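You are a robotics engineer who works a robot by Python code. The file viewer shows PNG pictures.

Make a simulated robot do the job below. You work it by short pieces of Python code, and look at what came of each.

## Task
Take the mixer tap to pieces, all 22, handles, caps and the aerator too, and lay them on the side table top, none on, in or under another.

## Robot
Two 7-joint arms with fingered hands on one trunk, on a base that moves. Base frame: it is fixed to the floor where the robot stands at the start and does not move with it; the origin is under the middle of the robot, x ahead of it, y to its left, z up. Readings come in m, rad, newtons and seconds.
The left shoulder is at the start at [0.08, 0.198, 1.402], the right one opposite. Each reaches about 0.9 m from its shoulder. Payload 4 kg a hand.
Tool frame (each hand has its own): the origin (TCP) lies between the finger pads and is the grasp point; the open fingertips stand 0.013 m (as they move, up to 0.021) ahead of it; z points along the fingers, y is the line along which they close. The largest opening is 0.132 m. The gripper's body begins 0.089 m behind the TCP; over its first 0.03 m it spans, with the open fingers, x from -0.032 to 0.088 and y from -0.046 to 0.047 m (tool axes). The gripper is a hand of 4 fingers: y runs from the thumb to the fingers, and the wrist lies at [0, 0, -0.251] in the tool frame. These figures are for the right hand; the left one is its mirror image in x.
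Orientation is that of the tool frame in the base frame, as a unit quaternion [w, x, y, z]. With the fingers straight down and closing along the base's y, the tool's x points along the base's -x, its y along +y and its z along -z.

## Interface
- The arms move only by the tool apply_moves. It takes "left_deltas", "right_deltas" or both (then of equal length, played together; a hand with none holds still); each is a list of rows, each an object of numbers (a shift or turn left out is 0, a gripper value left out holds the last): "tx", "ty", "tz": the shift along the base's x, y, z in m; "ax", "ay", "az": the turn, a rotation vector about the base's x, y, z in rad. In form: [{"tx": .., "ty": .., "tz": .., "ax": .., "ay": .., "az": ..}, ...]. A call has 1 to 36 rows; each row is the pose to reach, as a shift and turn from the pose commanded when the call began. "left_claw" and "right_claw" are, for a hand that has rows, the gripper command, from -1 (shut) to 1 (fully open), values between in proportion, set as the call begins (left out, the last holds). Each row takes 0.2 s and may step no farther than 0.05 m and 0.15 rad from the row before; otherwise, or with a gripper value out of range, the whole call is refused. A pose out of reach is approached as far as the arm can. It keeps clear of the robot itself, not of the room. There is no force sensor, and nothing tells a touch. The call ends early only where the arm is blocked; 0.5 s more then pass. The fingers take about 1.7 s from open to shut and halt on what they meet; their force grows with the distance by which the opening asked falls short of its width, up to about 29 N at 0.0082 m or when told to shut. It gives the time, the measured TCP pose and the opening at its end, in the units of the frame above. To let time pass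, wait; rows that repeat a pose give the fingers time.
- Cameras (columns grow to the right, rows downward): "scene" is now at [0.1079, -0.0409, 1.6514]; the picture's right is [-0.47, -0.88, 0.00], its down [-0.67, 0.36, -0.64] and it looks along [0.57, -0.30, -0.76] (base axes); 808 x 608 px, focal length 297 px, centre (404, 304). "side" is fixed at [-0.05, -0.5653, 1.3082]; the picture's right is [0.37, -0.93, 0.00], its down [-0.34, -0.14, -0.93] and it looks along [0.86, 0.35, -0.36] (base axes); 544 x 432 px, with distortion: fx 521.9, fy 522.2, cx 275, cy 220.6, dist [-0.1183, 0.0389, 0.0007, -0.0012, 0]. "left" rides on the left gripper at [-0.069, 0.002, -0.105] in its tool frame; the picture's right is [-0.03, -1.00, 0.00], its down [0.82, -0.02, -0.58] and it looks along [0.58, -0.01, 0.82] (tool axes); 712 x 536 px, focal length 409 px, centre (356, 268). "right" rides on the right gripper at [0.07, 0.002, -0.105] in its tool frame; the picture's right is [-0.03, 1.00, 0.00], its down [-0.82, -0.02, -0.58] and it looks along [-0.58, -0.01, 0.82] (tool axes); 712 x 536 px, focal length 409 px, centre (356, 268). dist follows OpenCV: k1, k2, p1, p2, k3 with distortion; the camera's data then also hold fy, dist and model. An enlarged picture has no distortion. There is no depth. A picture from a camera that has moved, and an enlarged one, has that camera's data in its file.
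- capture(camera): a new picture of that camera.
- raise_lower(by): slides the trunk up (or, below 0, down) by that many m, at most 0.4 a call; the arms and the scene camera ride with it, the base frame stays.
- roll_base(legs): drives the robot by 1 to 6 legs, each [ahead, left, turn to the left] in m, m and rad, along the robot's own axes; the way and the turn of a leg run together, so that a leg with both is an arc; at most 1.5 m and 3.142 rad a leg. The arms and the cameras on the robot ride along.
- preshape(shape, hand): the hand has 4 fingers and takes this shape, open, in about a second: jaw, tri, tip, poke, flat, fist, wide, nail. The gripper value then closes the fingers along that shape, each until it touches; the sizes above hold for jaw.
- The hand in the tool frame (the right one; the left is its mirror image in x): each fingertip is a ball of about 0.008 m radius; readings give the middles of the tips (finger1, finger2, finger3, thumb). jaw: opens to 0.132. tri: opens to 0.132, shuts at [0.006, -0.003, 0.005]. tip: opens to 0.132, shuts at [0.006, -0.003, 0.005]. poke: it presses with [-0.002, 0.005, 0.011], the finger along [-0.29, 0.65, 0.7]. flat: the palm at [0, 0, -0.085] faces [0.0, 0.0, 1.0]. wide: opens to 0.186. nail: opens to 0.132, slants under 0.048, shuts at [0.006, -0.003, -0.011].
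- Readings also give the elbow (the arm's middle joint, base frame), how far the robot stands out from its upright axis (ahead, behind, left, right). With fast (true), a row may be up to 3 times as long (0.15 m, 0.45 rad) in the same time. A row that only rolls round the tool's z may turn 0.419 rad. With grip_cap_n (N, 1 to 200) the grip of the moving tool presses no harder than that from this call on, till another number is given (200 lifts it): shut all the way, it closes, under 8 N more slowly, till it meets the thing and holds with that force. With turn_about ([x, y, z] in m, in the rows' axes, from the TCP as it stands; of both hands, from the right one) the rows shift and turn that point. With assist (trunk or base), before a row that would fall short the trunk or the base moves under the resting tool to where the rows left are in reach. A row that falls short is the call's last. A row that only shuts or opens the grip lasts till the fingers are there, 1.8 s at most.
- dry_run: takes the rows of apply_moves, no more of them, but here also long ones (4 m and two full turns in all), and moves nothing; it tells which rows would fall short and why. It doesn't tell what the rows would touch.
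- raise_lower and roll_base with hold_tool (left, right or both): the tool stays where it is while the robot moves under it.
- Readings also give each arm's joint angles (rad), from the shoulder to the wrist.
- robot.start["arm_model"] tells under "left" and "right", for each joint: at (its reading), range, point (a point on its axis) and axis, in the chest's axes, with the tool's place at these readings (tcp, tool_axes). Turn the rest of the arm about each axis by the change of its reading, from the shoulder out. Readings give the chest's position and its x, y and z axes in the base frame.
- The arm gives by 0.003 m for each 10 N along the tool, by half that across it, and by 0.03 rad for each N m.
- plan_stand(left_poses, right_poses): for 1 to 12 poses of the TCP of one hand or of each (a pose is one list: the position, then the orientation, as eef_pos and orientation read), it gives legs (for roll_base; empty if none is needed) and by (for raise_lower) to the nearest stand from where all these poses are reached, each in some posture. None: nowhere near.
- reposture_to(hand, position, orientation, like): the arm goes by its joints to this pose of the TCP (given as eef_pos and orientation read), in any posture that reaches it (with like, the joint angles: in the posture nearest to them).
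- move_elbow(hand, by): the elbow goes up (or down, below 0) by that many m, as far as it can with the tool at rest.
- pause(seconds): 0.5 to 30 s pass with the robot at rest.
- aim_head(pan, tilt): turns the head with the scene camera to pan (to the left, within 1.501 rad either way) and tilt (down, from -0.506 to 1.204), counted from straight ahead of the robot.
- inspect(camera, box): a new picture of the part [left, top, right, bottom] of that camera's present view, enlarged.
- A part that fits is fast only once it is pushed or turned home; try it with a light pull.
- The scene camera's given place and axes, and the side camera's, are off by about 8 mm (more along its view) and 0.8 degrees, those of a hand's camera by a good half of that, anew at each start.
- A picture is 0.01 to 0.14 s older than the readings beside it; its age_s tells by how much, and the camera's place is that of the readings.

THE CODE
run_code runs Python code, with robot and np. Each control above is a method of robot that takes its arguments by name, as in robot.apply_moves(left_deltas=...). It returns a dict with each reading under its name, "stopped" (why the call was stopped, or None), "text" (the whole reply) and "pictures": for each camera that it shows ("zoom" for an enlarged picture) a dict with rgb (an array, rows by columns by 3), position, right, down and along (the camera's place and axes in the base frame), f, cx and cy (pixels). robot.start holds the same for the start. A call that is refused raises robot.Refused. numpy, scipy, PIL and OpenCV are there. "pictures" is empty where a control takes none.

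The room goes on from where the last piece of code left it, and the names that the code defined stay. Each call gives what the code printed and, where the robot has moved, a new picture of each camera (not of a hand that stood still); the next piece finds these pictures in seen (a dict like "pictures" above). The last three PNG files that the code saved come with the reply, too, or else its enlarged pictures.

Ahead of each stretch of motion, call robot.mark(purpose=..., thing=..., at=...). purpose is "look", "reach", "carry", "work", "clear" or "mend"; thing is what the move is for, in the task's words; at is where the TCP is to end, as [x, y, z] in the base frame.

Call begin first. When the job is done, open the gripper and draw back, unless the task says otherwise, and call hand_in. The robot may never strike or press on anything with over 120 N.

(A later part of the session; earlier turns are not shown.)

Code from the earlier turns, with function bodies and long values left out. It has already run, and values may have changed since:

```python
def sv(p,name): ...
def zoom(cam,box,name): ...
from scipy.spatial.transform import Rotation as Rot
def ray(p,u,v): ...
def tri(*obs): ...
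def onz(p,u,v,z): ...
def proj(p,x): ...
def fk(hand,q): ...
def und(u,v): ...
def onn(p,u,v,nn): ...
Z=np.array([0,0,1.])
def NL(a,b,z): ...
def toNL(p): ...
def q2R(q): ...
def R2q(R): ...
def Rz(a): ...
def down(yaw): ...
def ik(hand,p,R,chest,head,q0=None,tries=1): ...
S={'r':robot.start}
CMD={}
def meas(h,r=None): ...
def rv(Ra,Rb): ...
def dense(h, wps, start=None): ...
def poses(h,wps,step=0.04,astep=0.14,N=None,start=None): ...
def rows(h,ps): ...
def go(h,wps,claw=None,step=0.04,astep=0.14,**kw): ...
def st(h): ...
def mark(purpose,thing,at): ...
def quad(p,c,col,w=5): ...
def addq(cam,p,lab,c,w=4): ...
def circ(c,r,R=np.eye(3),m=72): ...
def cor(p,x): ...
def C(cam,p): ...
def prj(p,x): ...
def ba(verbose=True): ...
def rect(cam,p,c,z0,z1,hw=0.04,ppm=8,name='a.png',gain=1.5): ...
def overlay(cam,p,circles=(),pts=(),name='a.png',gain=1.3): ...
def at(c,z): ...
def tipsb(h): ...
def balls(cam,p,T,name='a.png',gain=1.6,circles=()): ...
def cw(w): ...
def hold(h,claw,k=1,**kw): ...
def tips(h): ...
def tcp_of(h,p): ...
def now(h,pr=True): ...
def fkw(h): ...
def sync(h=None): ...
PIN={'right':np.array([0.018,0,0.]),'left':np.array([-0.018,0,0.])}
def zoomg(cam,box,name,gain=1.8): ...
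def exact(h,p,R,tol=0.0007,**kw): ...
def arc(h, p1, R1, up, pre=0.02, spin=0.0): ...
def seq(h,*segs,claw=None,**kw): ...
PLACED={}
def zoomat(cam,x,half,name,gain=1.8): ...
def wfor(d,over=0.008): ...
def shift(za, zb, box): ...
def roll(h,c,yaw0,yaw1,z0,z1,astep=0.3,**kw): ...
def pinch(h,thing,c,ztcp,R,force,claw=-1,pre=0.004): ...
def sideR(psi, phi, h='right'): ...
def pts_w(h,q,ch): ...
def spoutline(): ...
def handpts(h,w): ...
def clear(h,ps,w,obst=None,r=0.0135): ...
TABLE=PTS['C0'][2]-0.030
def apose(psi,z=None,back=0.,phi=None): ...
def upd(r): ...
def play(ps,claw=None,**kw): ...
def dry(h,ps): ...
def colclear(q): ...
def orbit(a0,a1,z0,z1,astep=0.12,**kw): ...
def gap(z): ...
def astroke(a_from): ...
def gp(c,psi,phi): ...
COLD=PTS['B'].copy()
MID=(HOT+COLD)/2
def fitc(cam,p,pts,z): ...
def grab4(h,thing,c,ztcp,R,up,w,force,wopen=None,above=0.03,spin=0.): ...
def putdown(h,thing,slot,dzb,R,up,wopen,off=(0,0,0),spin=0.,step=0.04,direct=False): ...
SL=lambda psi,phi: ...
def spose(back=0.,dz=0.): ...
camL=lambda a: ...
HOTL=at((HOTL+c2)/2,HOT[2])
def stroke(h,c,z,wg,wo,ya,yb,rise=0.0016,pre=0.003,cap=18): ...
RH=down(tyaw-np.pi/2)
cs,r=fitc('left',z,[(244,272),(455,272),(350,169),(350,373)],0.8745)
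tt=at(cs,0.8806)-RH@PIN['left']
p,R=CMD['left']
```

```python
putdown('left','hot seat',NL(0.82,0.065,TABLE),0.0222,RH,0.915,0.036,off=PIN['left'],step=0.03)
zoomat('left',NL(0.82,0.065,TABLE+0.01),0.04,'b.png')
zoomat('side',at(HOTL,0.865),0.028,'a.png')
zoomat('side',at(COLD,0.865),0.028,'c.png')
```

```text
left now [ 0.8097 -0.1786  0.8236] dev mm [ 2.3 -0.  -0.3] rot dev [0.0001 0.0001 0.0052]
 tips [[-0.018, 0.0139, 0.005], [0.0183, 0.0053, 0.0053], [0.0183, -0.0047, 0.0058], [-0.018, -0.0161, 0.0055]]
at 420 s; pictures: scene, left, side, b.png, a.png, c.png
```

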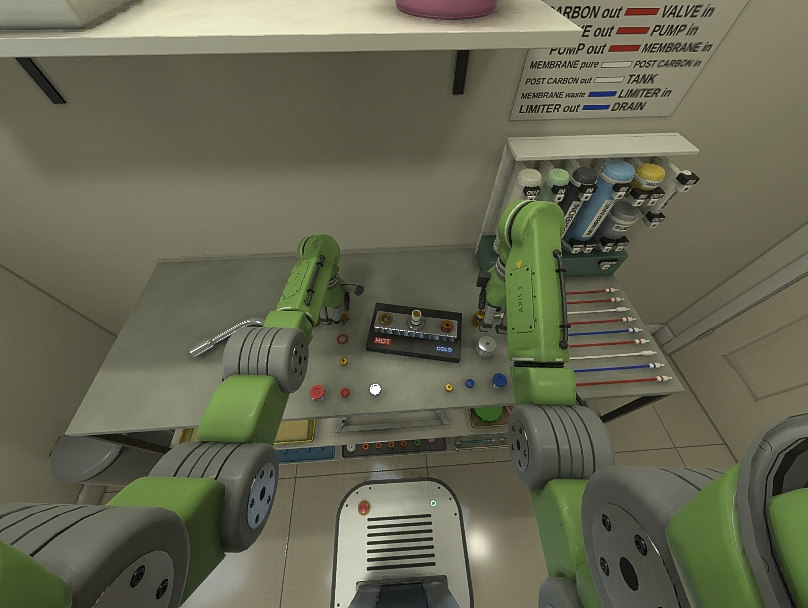

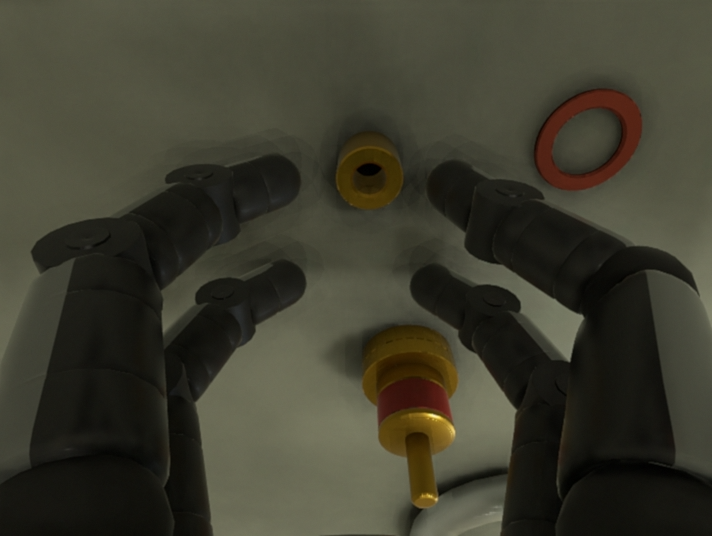

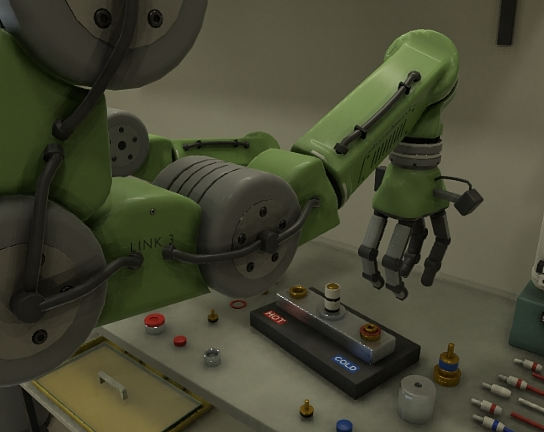

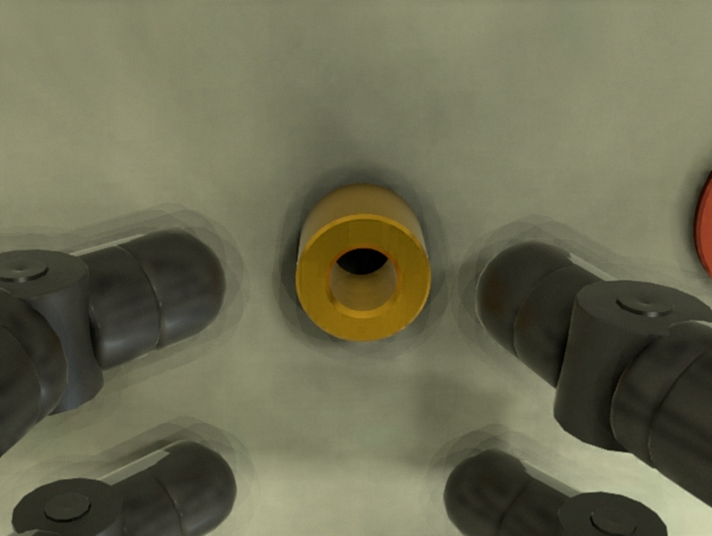

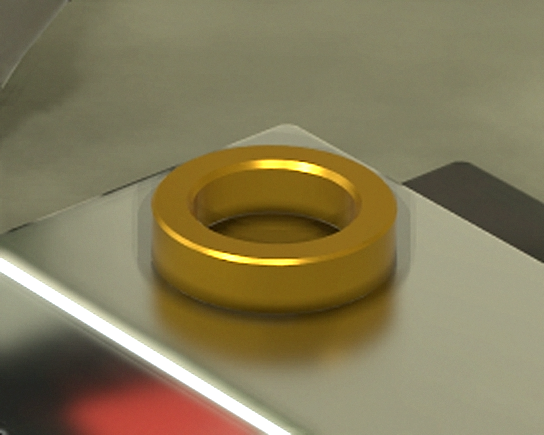

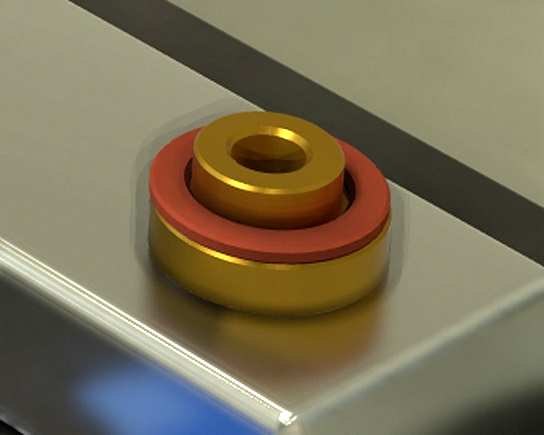

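```python
sync('left');print(MID)
t=at(MID,0.9065)-RH@PIN['left']
mark('reach','upper spout bush',t)
go('left',arc('left',t+Z*0.028,RH,0.94),claw=cw(0.042))
now('left')
z=zoomat('left',at(MID,0.90),0.03,'b.png')
zs=zoomat('side',at(MID,0.888),0.038,'a.png')
```

```text
[ 0.67116924 -0.37010554  0.94036852]
left now [ 0.6783 -0.3559  0.9344] dev mm [-1.7 -1.5 -0.1] rot dev [ 0.0048 -0.0005 -0.0045]
at 422 s; pictures: scene, left, side, b.png, a.png
```

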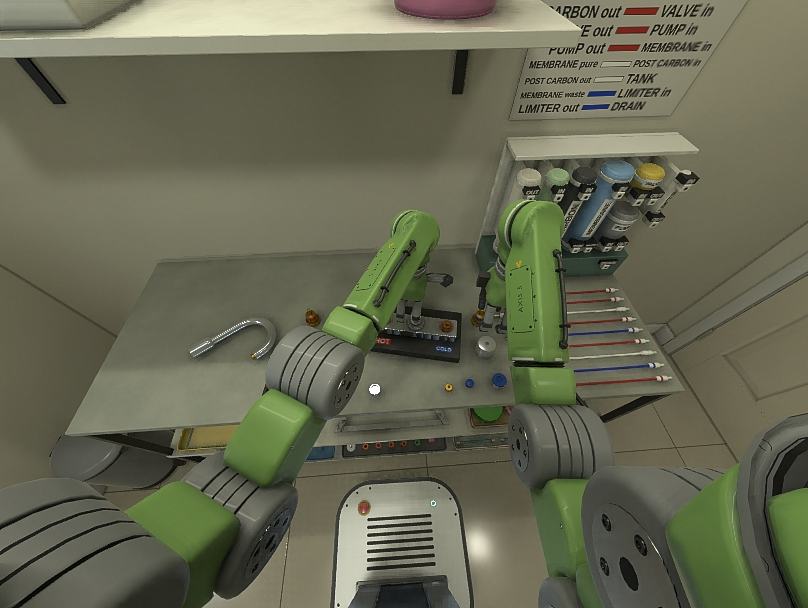

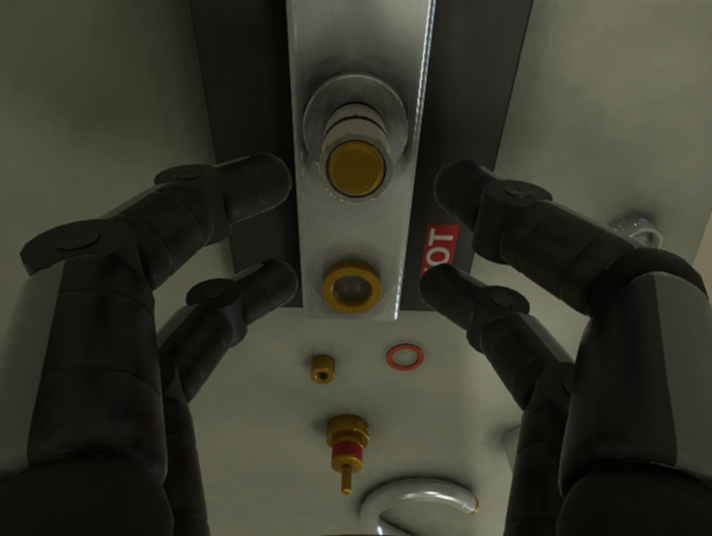

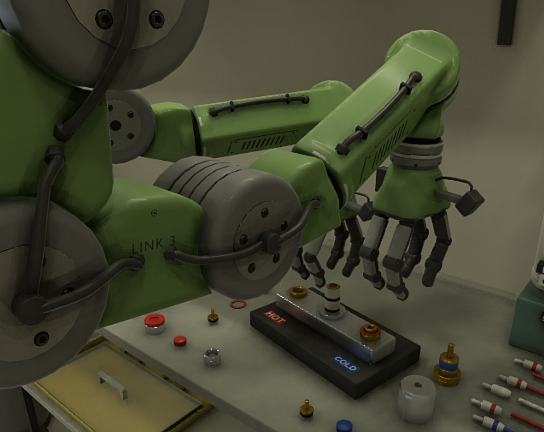

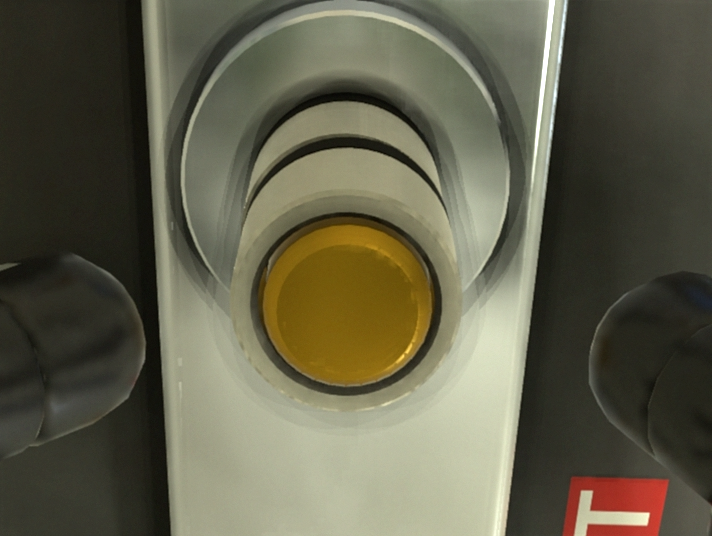

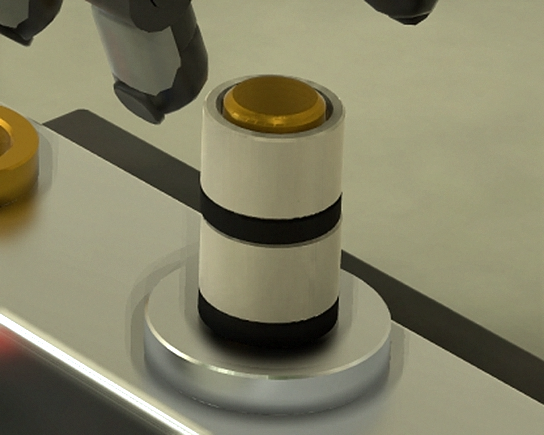

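```python
cb,r=fitc('left',z,[(232,302),(461,302),(346,193),(346,412)],0.909);print(cb,r,cb-at(MID,0.909))
cp,r=fitc('left',z,[(262,304),(433,304),(347,222),(347,386)],0.9105);print(cp,r)
cf,r=fitc('left',z,[(183,170),(510,170),(347,12),(222,285),(472,285)],0.8656);print(cf,r)
POST=cp.copy()
t=pinch('left','upper spout bush',cb,0.907,RH,8)
p,R=CMD['left']
mark('work','upper spout bush',t+Z*0.03)
play({'left':[(t+Z*d,RH) for d in (0.003,0.008,0.015,0.023,0.031)]})
now('left');tips('left')
zoomat('left',at(cb,0.92),0.035,'b.png')
zoomat('side',at(cb,0.905),0.045,'a.png')
```

```text
[ 0.67262893 -0.36953795  0.909     ] 0.012179098718360308 [0.0014597  0.00056759 0.        ]
[ 0.67219723 -0.37012143  0.9105    ] 0.00900584192563723
[ 0.67298765 -0.36922406  0.8656    ] 0.021976545758618467
left now [ 0.6819 -0.3536  0.9068] dev mm [ 0.4  0.2 -0.2] rot dev [ 0.0041 -0.0042 -0.0067]
 tips [[-0.0183, 0.0193, 0.006], [0.018, 0.0139, 0.0057], [0.0174, -0.0098, 0.0063], [-0.0176, -0.0198, 0.0063]]
left now [ 0.6818 -0.3538  0.907 ] dev mm [0.3 0.1 0. ] rot dev [ 0.003  -0.0046 -0.0069]
left now [ 0.6818 -0.3541  0.9389] dev mm [ 0.3 -0.2  0.9] rot dev [ 0.0015 -0.0041 -0.005 ]
 tips [[-0.0178, 0.0177, 0.0054], [0.0185, 0.0071, 0.0042], [0.0184, -0.0039, 0.0046], [-0.0176, -0.0187, 0.005]]
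at 427 s; pictures: scene, left, side, b.png, a.png
```

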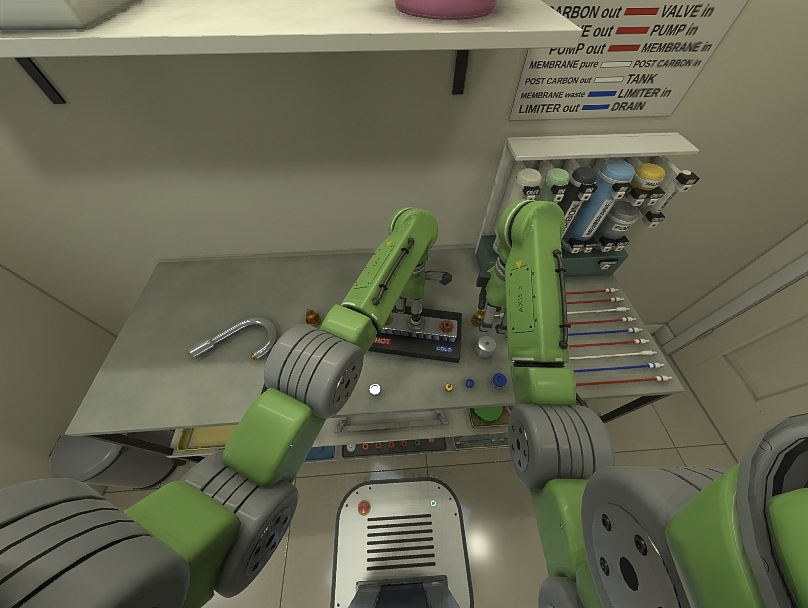

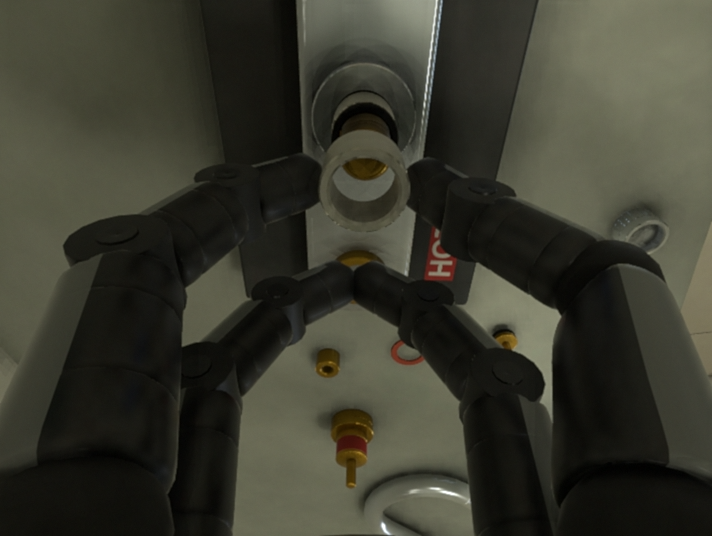

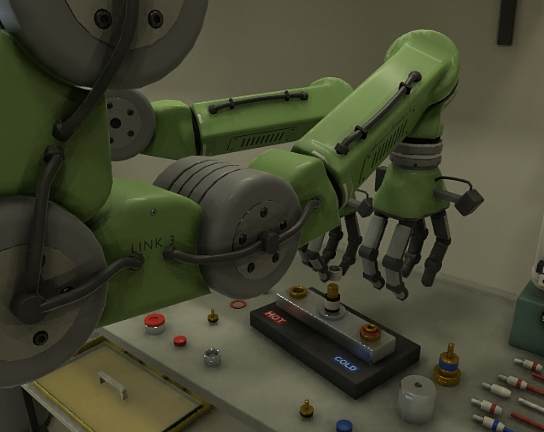

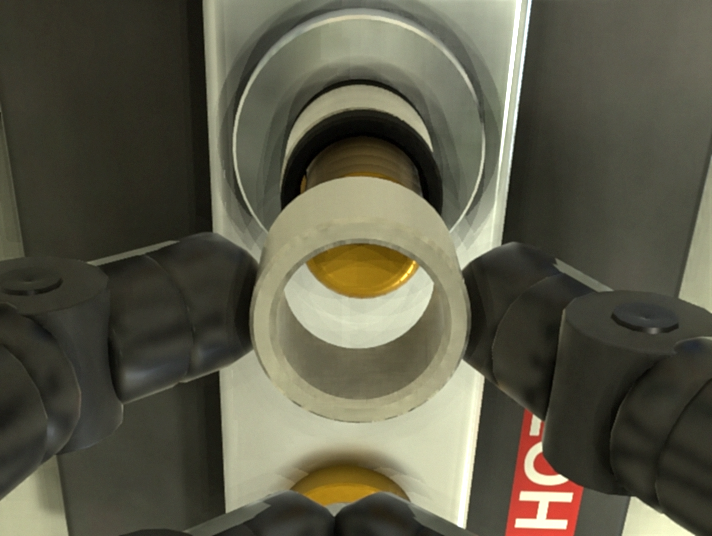

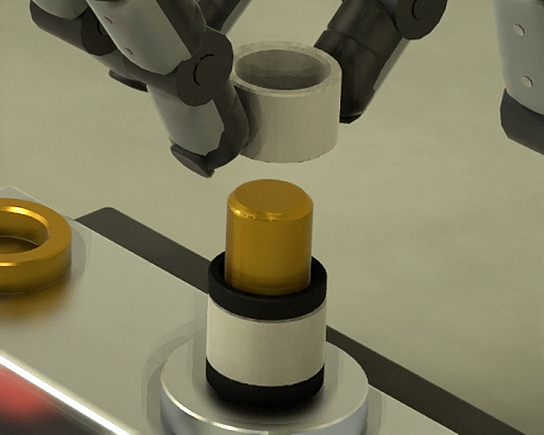

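```python
putdown('left','upper spout bush',NL(0.74,0.14,TABLE),0.0155,RH,0.94,0.042,off=PIN['left'],step=0.035)
zoomat('left',NL(0.74,0.14,TABLE+0.01),0.04,'b.png')
zs=zoomat('side',at(POST,0.885),0.034,'a.png')
for s in [(0.895,-0.10),(0.90,-0.02),(0.89,0.06)]:
    q=NL(s[0],s[1],TABLE+0.014)-RH@PIN['left']
    qq=Rot.from_matrix(RH).as_quat()[[3,0,1,2]]
    r=robot.plan_stand(left_poses=[list(q)+list(qq)])
    print(s,r['text'][:200])
```

```text
left now [ 0.756  -0.0836  0.8186] dev mm [-0.6 -0.9  1.4] rot dev [ 0.002  -0.0028  0.0035]
 tips [[-0.0178, 0.0177, 0.0054], [0.0185, 0.0071, 0.0042], [0.0184, -0.0039, 0.0046], [-0.018, -0.0188, 0.0059]]
(0.895, -0.1) legs: [[0.0, 0.0, -1.047]]
by: -0.1
(0.9, -0.02) legs: [[0.0, 0.0, -1.047]]
by: -0.1
(0.89, 0.06) legs: [[0.0, 0.0, -0.524]]
by: -0.2
at 433 s; pictures: scene, left, side, b.png, a.png
```

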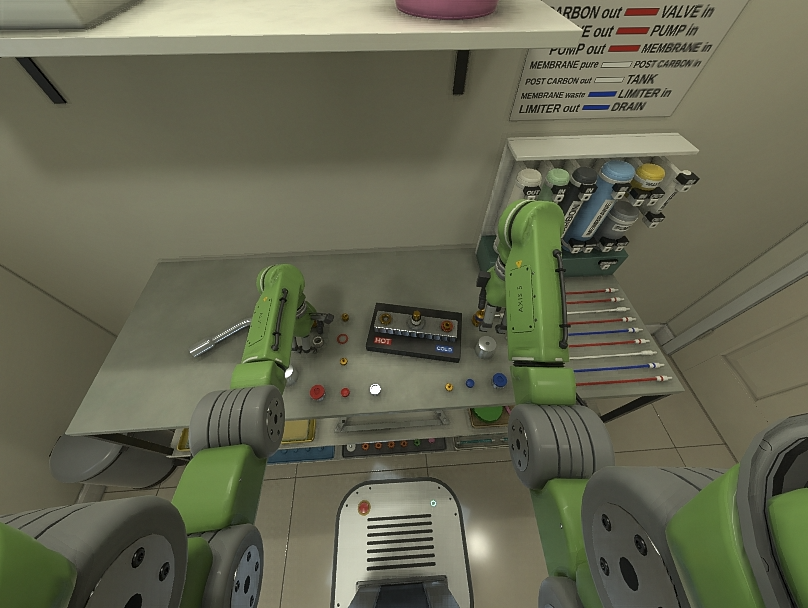

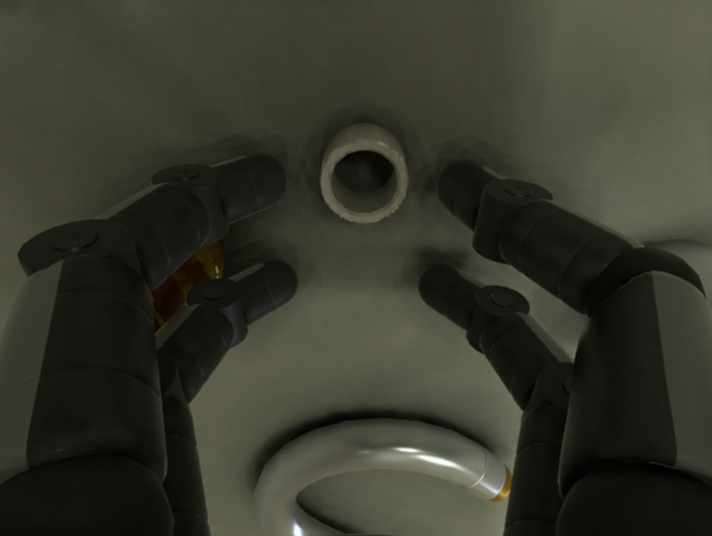

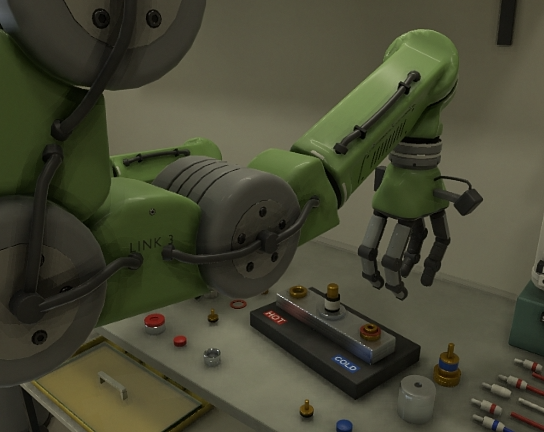

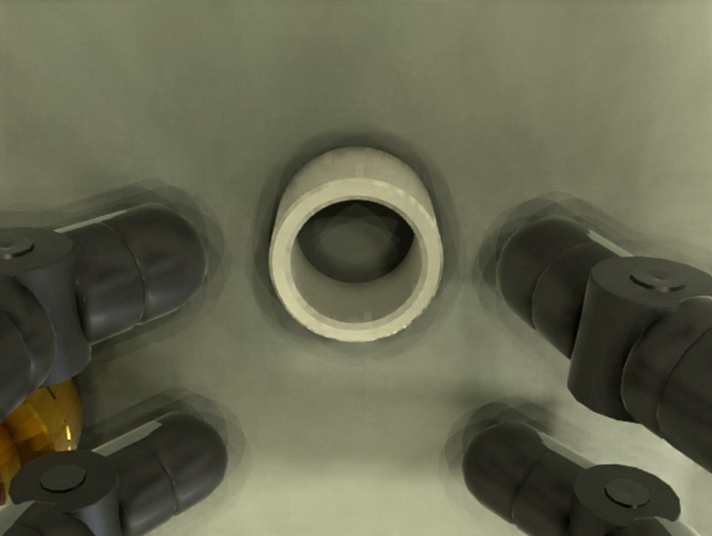

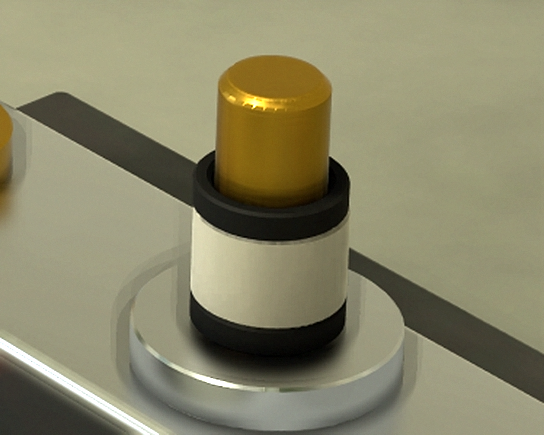

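```python
sync('left')
t=at(POST,0.8975)-RH@PIN['left']
mark('reach','upper O-ring',t)
p0=CMD['left'][0]
w=arc('left',t+Z*0.022,RH,0.94)
go('left',w,claw=cw(0.040))
now('left')
z=zoomat('left',at(POST,0.895),0.03,'b.png')
pic=robot.capture(camera='left')['pictures']['left']
overlay('left',pic,[(at(PLACED['hot headgear'],TABLE+0.002),0.018),(at(PLACED['upper spout bush'],TABLE),0.0125)],name='c.png')
```

```text
left now [ 0.6815 -0.3534  0.9169] dev mm [ 0.5  1.  -2.6] rot dev [-0.0017  0.0027 -0.0034]
at 437 s; pictures: scene, left, side, b.png, c.png
```

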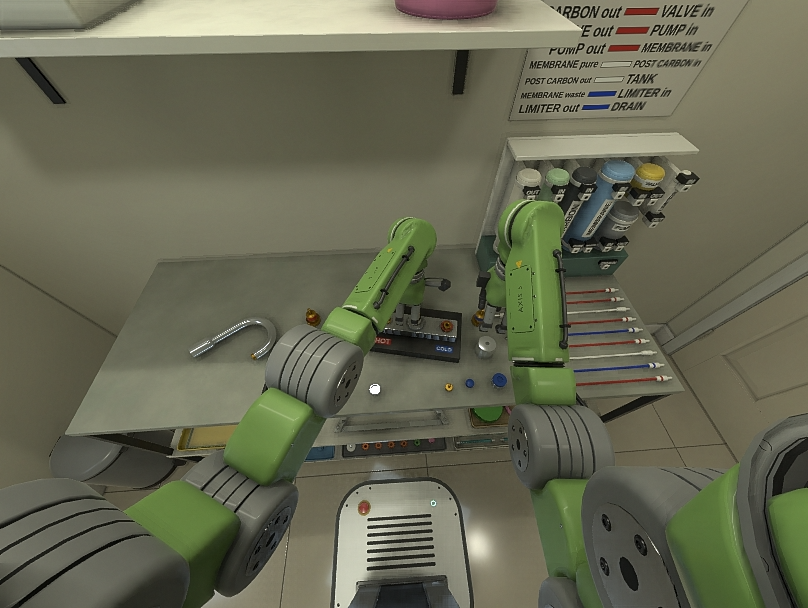

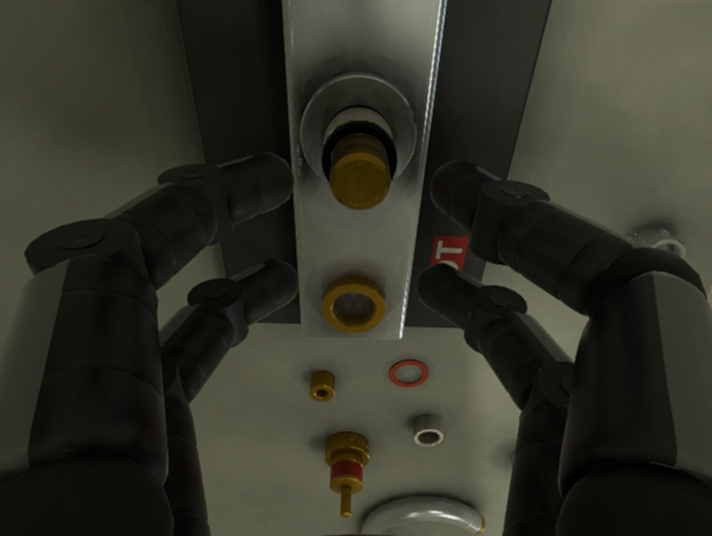

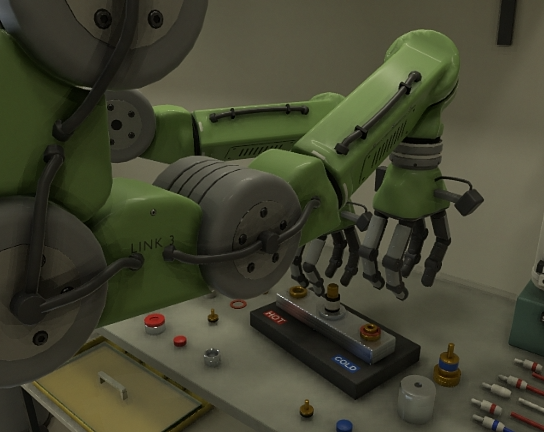

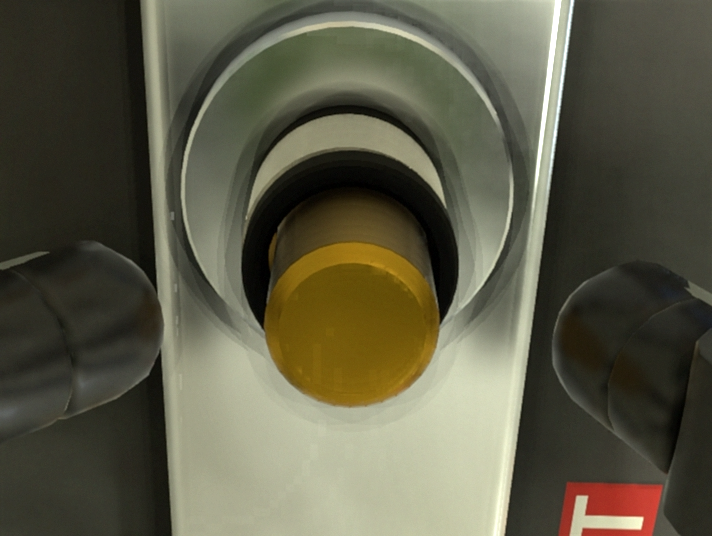

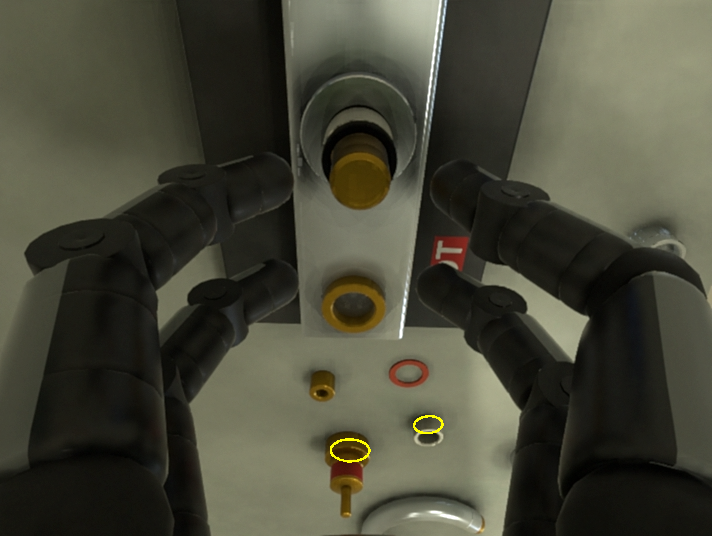

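```python
cr,r=fitc('left',z,[(242,262),(458,262),(350,163),(252,318),(448,318)],0.8912);print(cr,r,cr-at(POST,0.8912))
cr=(cr+at(cf,0.8912)+at(POST,0.8912))/3
t=pinch('left','upper O-ring',cr,0.8970,RH,6)
zoomat('side',at(cr,0.89),0.034,'c.png')
mark('work','upper O-ring',t+Z*0.035)
play({'left':[(t+Z*d,RH) for d in (0.002,0.006,0.012,0.02,0.028,0.036)]})
now('left');tips('left')
zoomat('left',at(cr,0.92),0.035,'b.png')
zoomat('side',at(cr,0.90),0.045,'a.png')
```

```text
[ 0.67382655 -0.36846498  0.8912    ] 0.012614504378729782 [0.00162932 0.00165645 0.        ]
left now [ 0.6809 -0.3523  0.8982] dev mm [-0.9  1.3  1.2] rot dev [-0.0009  0.0027  0.0065]
 tips [[-0.0177, 0.0185, 0.0053], [0.0179, 0.0126, 0.0043], [0.0175, -0.0092, 0.0054], [-0.0176, -0.0206, 0.0052]]
left now [ 0.6811 -0.3521  0.8979] dev mm [-0.7  1.5  0.9] rot dev [-0.0012  0.0028  0.0065]
left now [ 0.6827 -0.353   0.9343] dev mm [0.8 0.6 1.3] rot dev [-0.0019  0.0022  0.0048]
 tips [[-0.0184, 0.0181, 0.005], [0.0183, 0.008, 0.0053], [0.0175, -0.0041, 0.0046], [-0.0179, -0.0176, 0.0044]]
at 441 s; pictures: scene, left, side, c.png, b.png, a.png
```

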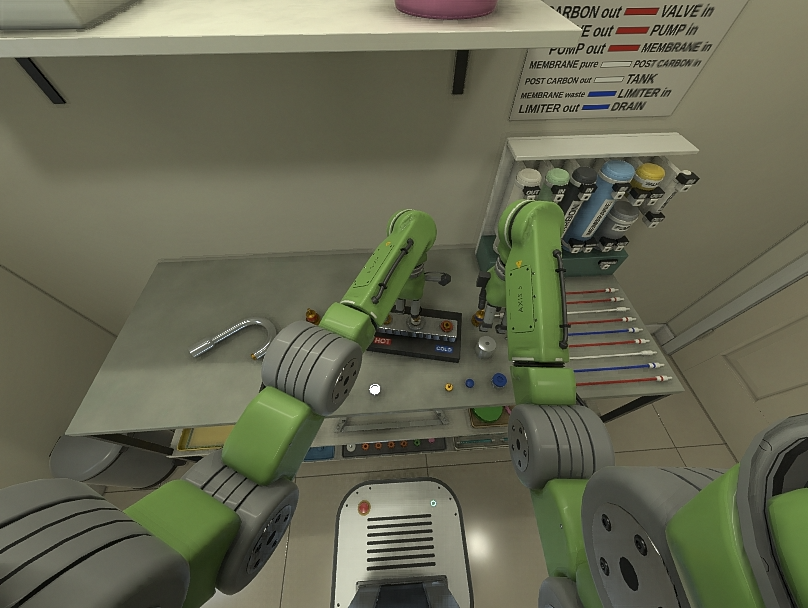

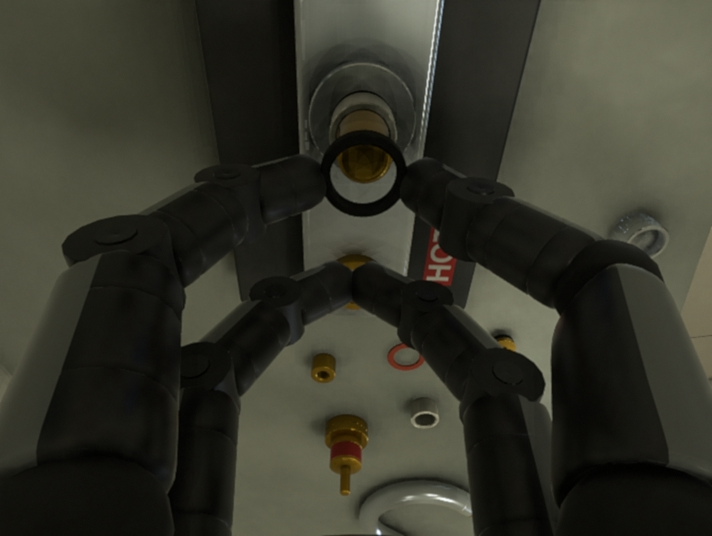

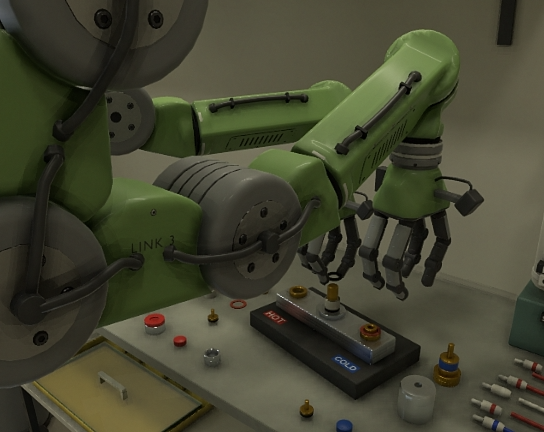

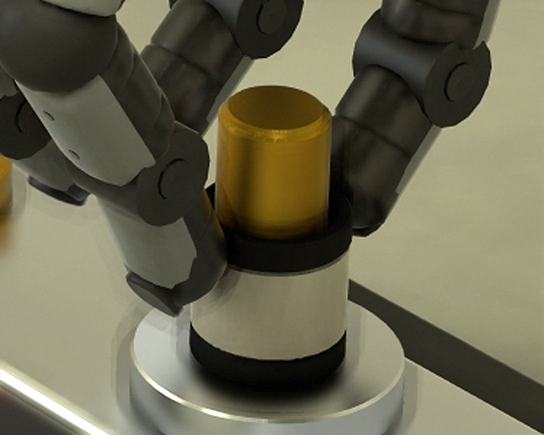

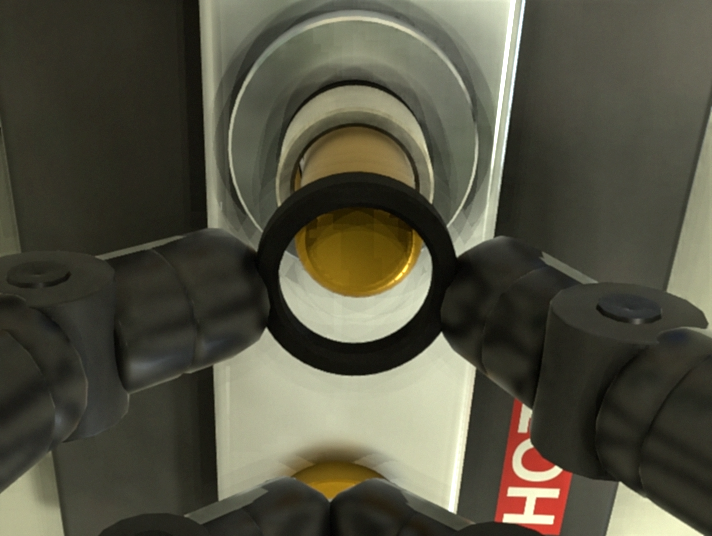

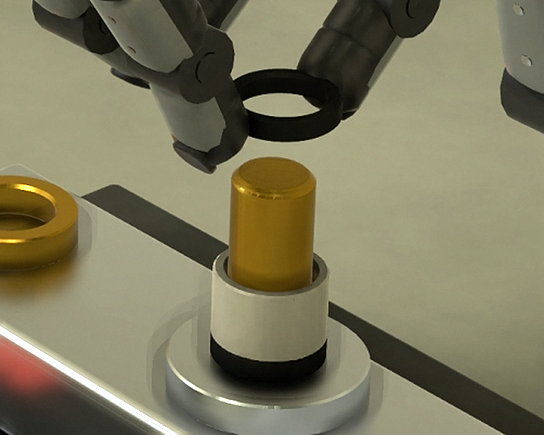

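```python
def pathto(h,slot,dzb,R,up,off):
    tgt=at(slot,TABLE+dzb)-R@np.array(off,float);tgt[2]=TABLE+dzb
    return tgt,poses(h,arc(h,tgt+Z*0.022,R,up)+[(tgt,R)],0.04)
for s in [(0.615,0.285),(0.63,0.30),(0.625,0.345),(0.625,0.405),(0.59,-0.165)]:
    tgt,ps=pathto('left',NL(*s,TABLE),0.0145,RH,0.925,PIN['left'])
    print(s,len(ps),dry('left',ps))
```

```text
(0.615, 0.285) 15 every row is in reach
(0.63, 0.3) 15 every row is in reach
(0.625, 0.345) 16 every row is in reach
(0.625, 0.405) 17 every row is in reach
(0.59, -0.165) 7 every row is in reach
at 441 s; pictures: scene, side
```

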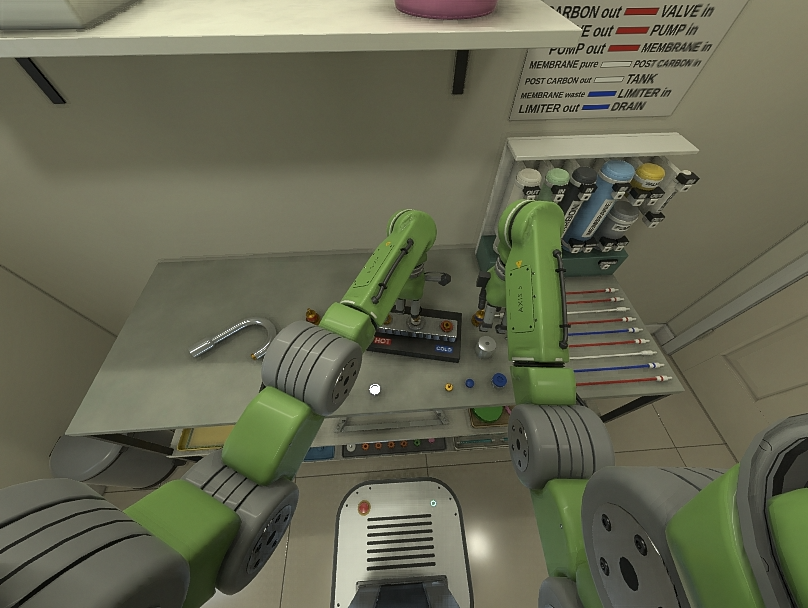

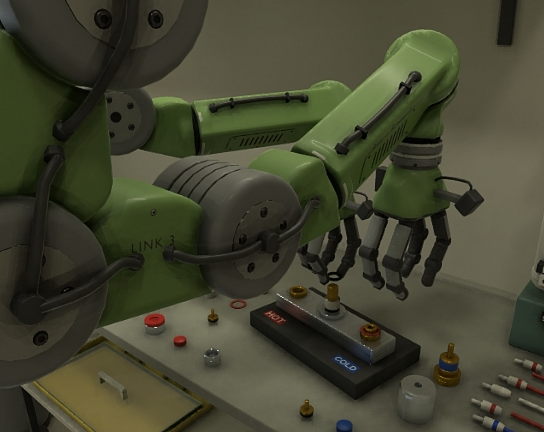

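```python
def put2(h,thing,slot,dzb,R,z0,zend,wopen,off):
    # level start, then a falling diagonal to zend over the slot, then down
    PLACED[thing]=slot
    tgt=at(slot,TABLE+dzb)-R@np.array(off,float);tgt[2]=TABLE+dzb
    mark('carry',thing,tgt)
    p0=CMD[h][0];u=tgt-p0;u[2]=0;D=np.linalg.norm(u);u/=D
    w=[(at(p0+u*0.05,z0),R),(at(tgt-u*0.04,zend),R),(at(tgt-u*0.01,zend-0.012),R),(at(tgt,zend-0.035),R),(tgt+Z*0.02,R)]
    seq(h,(w,0.038),([(tgt+Z*0.004,R)],0.009))
    sync(h);go(h,[(at(CMD[h][0],tgt[2]),R)]);now(h);tips(h)
    mark('clear',thing,tgt+Z*0.05)
    hold(h,cw(wopen));sync(h)
put2('left','upper O-ring',NL(0.62,0.285,TABLE),0.0145,RH,0.936,0.895,0.040,PIN['left'])
zoomat('left',NL(0.62,0.285,TABLE+0.003),0.04,'b.png')
zs=zoomat('side',at(POST,0.882),0.034,'a.png')
```

```text
left now [0.6876 0.094  0.8164] dev mm [ 0.9 -0.3  0.1] rot dev [ 0.0008 -0.0001 -0.0046]
 tips [[-0.019, 0.0165, 0.0047], [0.0183, 0.008, 0.0053], [0.0175, -0.0041, 0.0046], [-0.0179, -0.0176, 0.0044]]
at 447 s; pictures: scene, left, side, b.png, a.png
```

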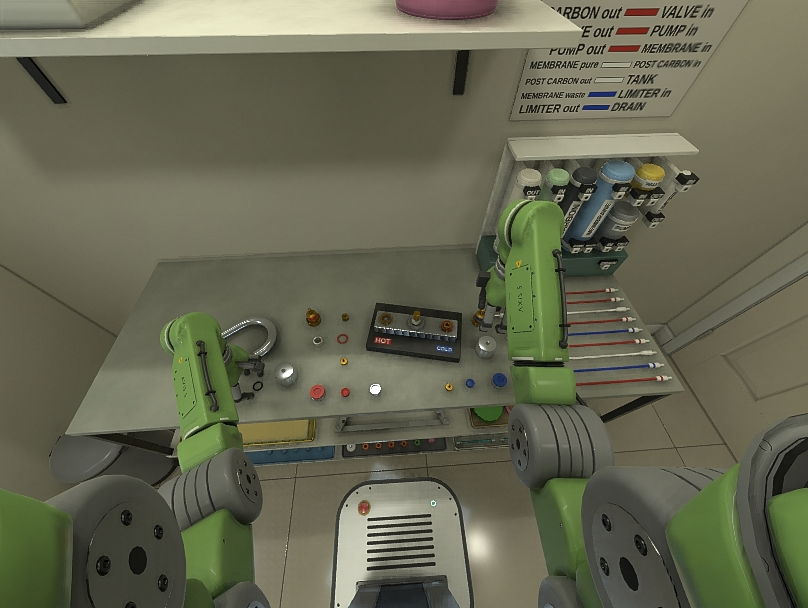

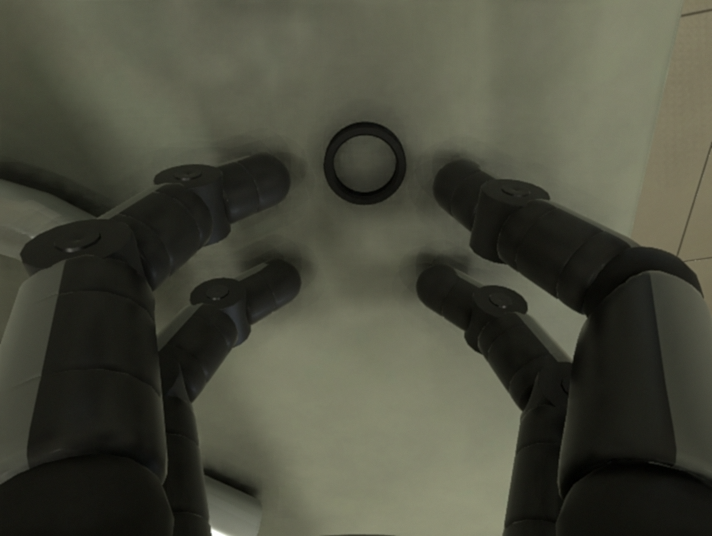

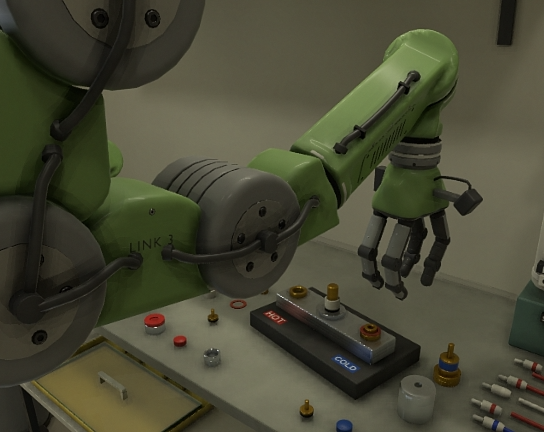

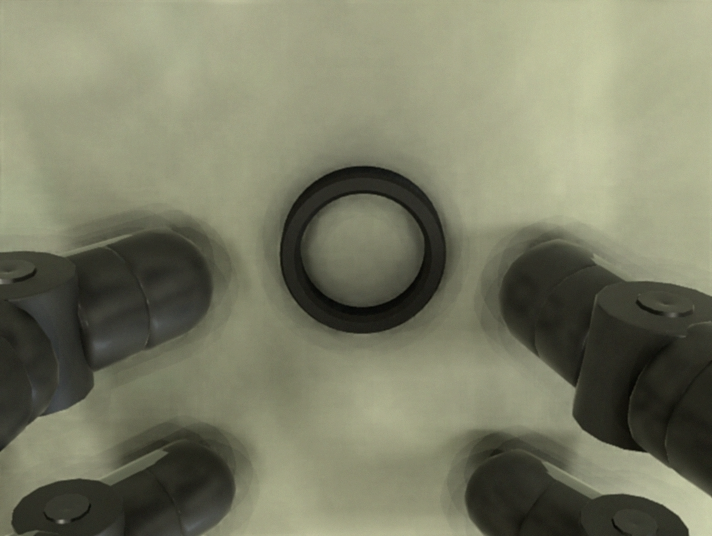

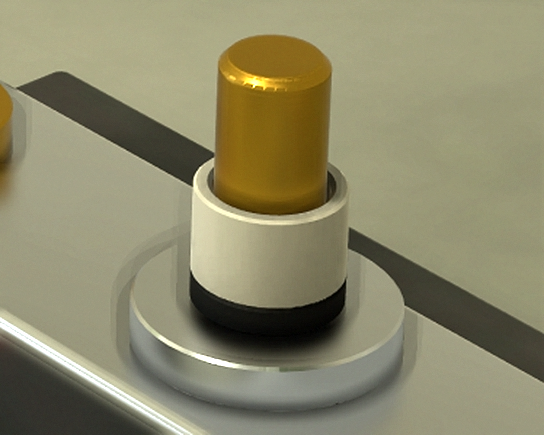

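```python
def back2(h,thing,t,R,z0,z1,claw,above):
    mark('reach',thing,t);p0=CMD[h][0];u=t-p0;u[2]=0;u/=np.linalg.norm(u)
    w=[(at(p0,z0-0.035),R),(at(p0+u*0.01,z0-0.012),R),(at(p0+u*0.04,z0),R),(at(t-u*0.06,z1),R),(at(t-u*0.01,z1-0.002),R),(at(t,z1-0.012),R),(t+Z*above,R)]
    go(h,w,claw=claw,step=0.04);now(h)
sync('left')
PC=(at(POST,0)+at(cf,0))/2
t=at(PC,0.886)-RH@PIN['left']
back2('left','lower spout bush',t,RH,0.895,0.94,None,0.018)
z=zoomat('left',at(POST,0.885),0.03,'b.png')
```

```text
left now [ 0.6819 -0.3546  0.9025] dev mm [ 0.4 -0.5 -1.5] rot dev [0.0008 0.0024 0.0035]
at 451 s; pictures: scene, left, side, b.png
```

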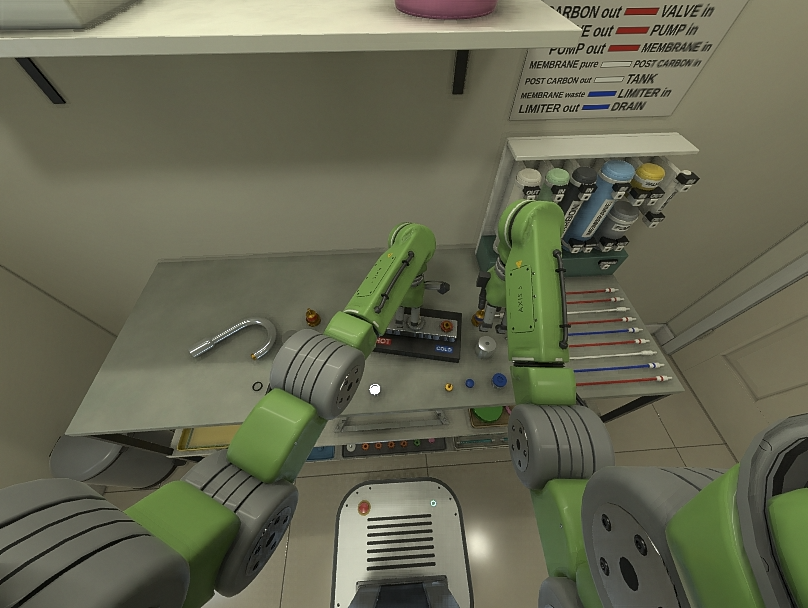

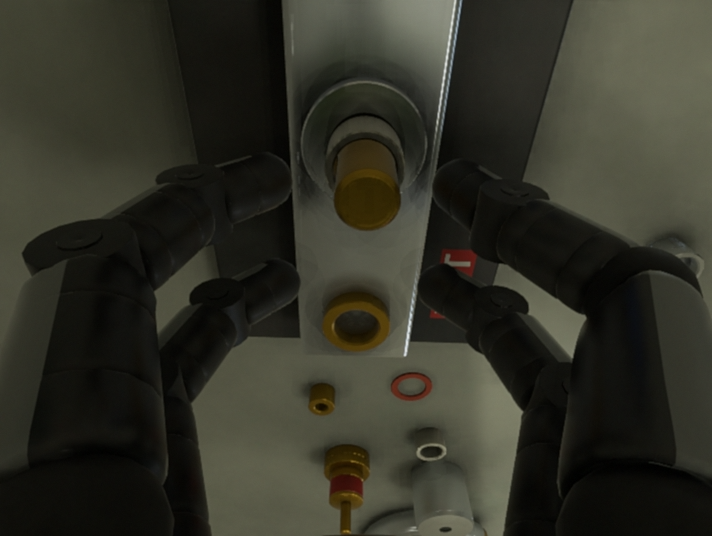

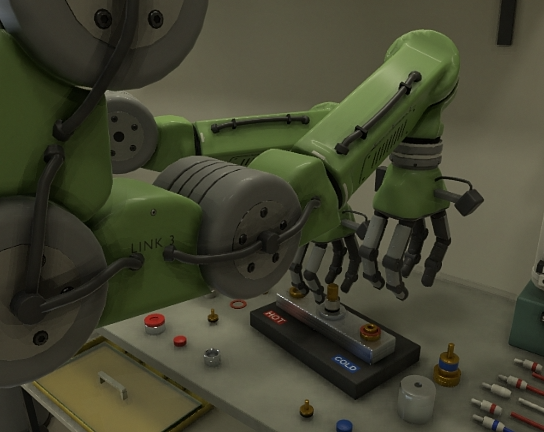

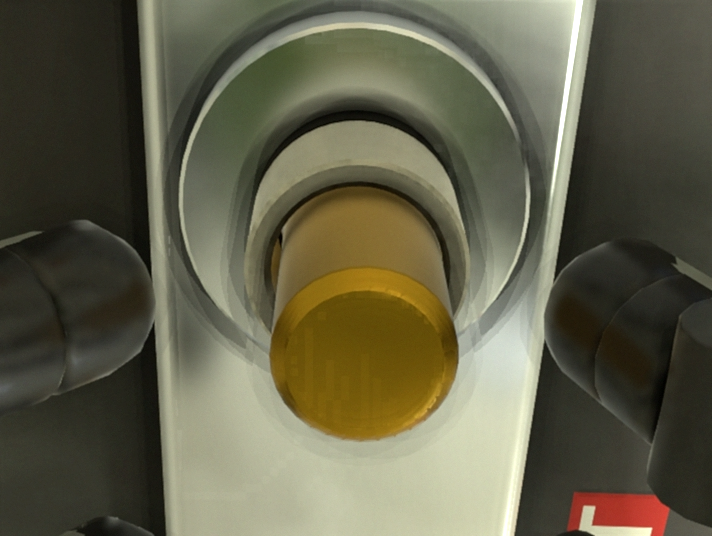

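```python
pic=robot.capture(camera='left')['pictures']['left']
q=C('left',pic)
print('placed',toNL(PLACED['hot sleeve']),prj(q,PLACED['hot sleeve']))
print('bush',toNL(onz(q,430,440,TABLE)))
print('sleeve near base edge',toNL(onz(q,437,462,TABLE)))
zz=zoomg('left',[300,380,560,536],'b.png',1.8)
zs=zoomg('scene',[220,290,400,420],'a.png',1.3)
print(S['r']['text'][:1500])
```

```text
placed [0.64   0.205  0.8017] [542.46130652 470.67255231]
bush [0.7397 0.1397 0.8017]
sleeve near base edge [0.7355 0.1751 0.8017]
t: 451.3
left_eef_pos: [0.681, -0.3536, 0.9034]
left_orientation: [0.0, 0.862, 0.507, -0.001]
left_gripper_width: 0.0387
left_shape: jaw
left_fingertips: [[-0.0181, 0.028, 0.0067], [0.0187, 0.0279, 0.0058], [0.0178, -0.0283, 0.006], [-0.0177, -0.0275, 0.0059]]
left_joint angles: [-0.485, 0.335, 1.087, 0.168, 0.63, -1.937, 0.925]
left_elbow: [0.4658, -0.1335, 1.1874]
right_eef_pos: [0.5499, -0.4945, 1.0051]
right_orientation: [0.001, -0.506, 0.863, 0.002]
right_gripper_width: 0.0365
right_shape: jaw
right_fingertips: [[0.018, 0.0256, 0.0048], [-0.0179, 0.026, 0.0052], [-0.0185, -0.0259, 0.0052], [0.0175, -0.0247, 0.0051]]
right_joint angles: [0.073, -0.438, 1.686, 0.763, 2.002, 2.691, -1.023]
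right_elbow: [0.2766, -0.3793, 1.1616]
left joints allow a turn about the tool's z of: [4.189, -2.094]
trunk travel left (down, up): [-0.743, 0.097]
robot x, y, heading: [0.1707, -0.1273, -0.318]
stands out: [0.621, 0.275, 0.288, 0.321]
chest position: [0.1747, -0.1328, 1.3329]
chest axes: [[0.9495, -0.3139, -0.0024], [0.3139, 0.9495, 0.0007], [0.002, -0.0014, 1.0]]
head pan, tilt: [-0.051, 0.949]
at 451 s; pictures: b.png, a.png
```

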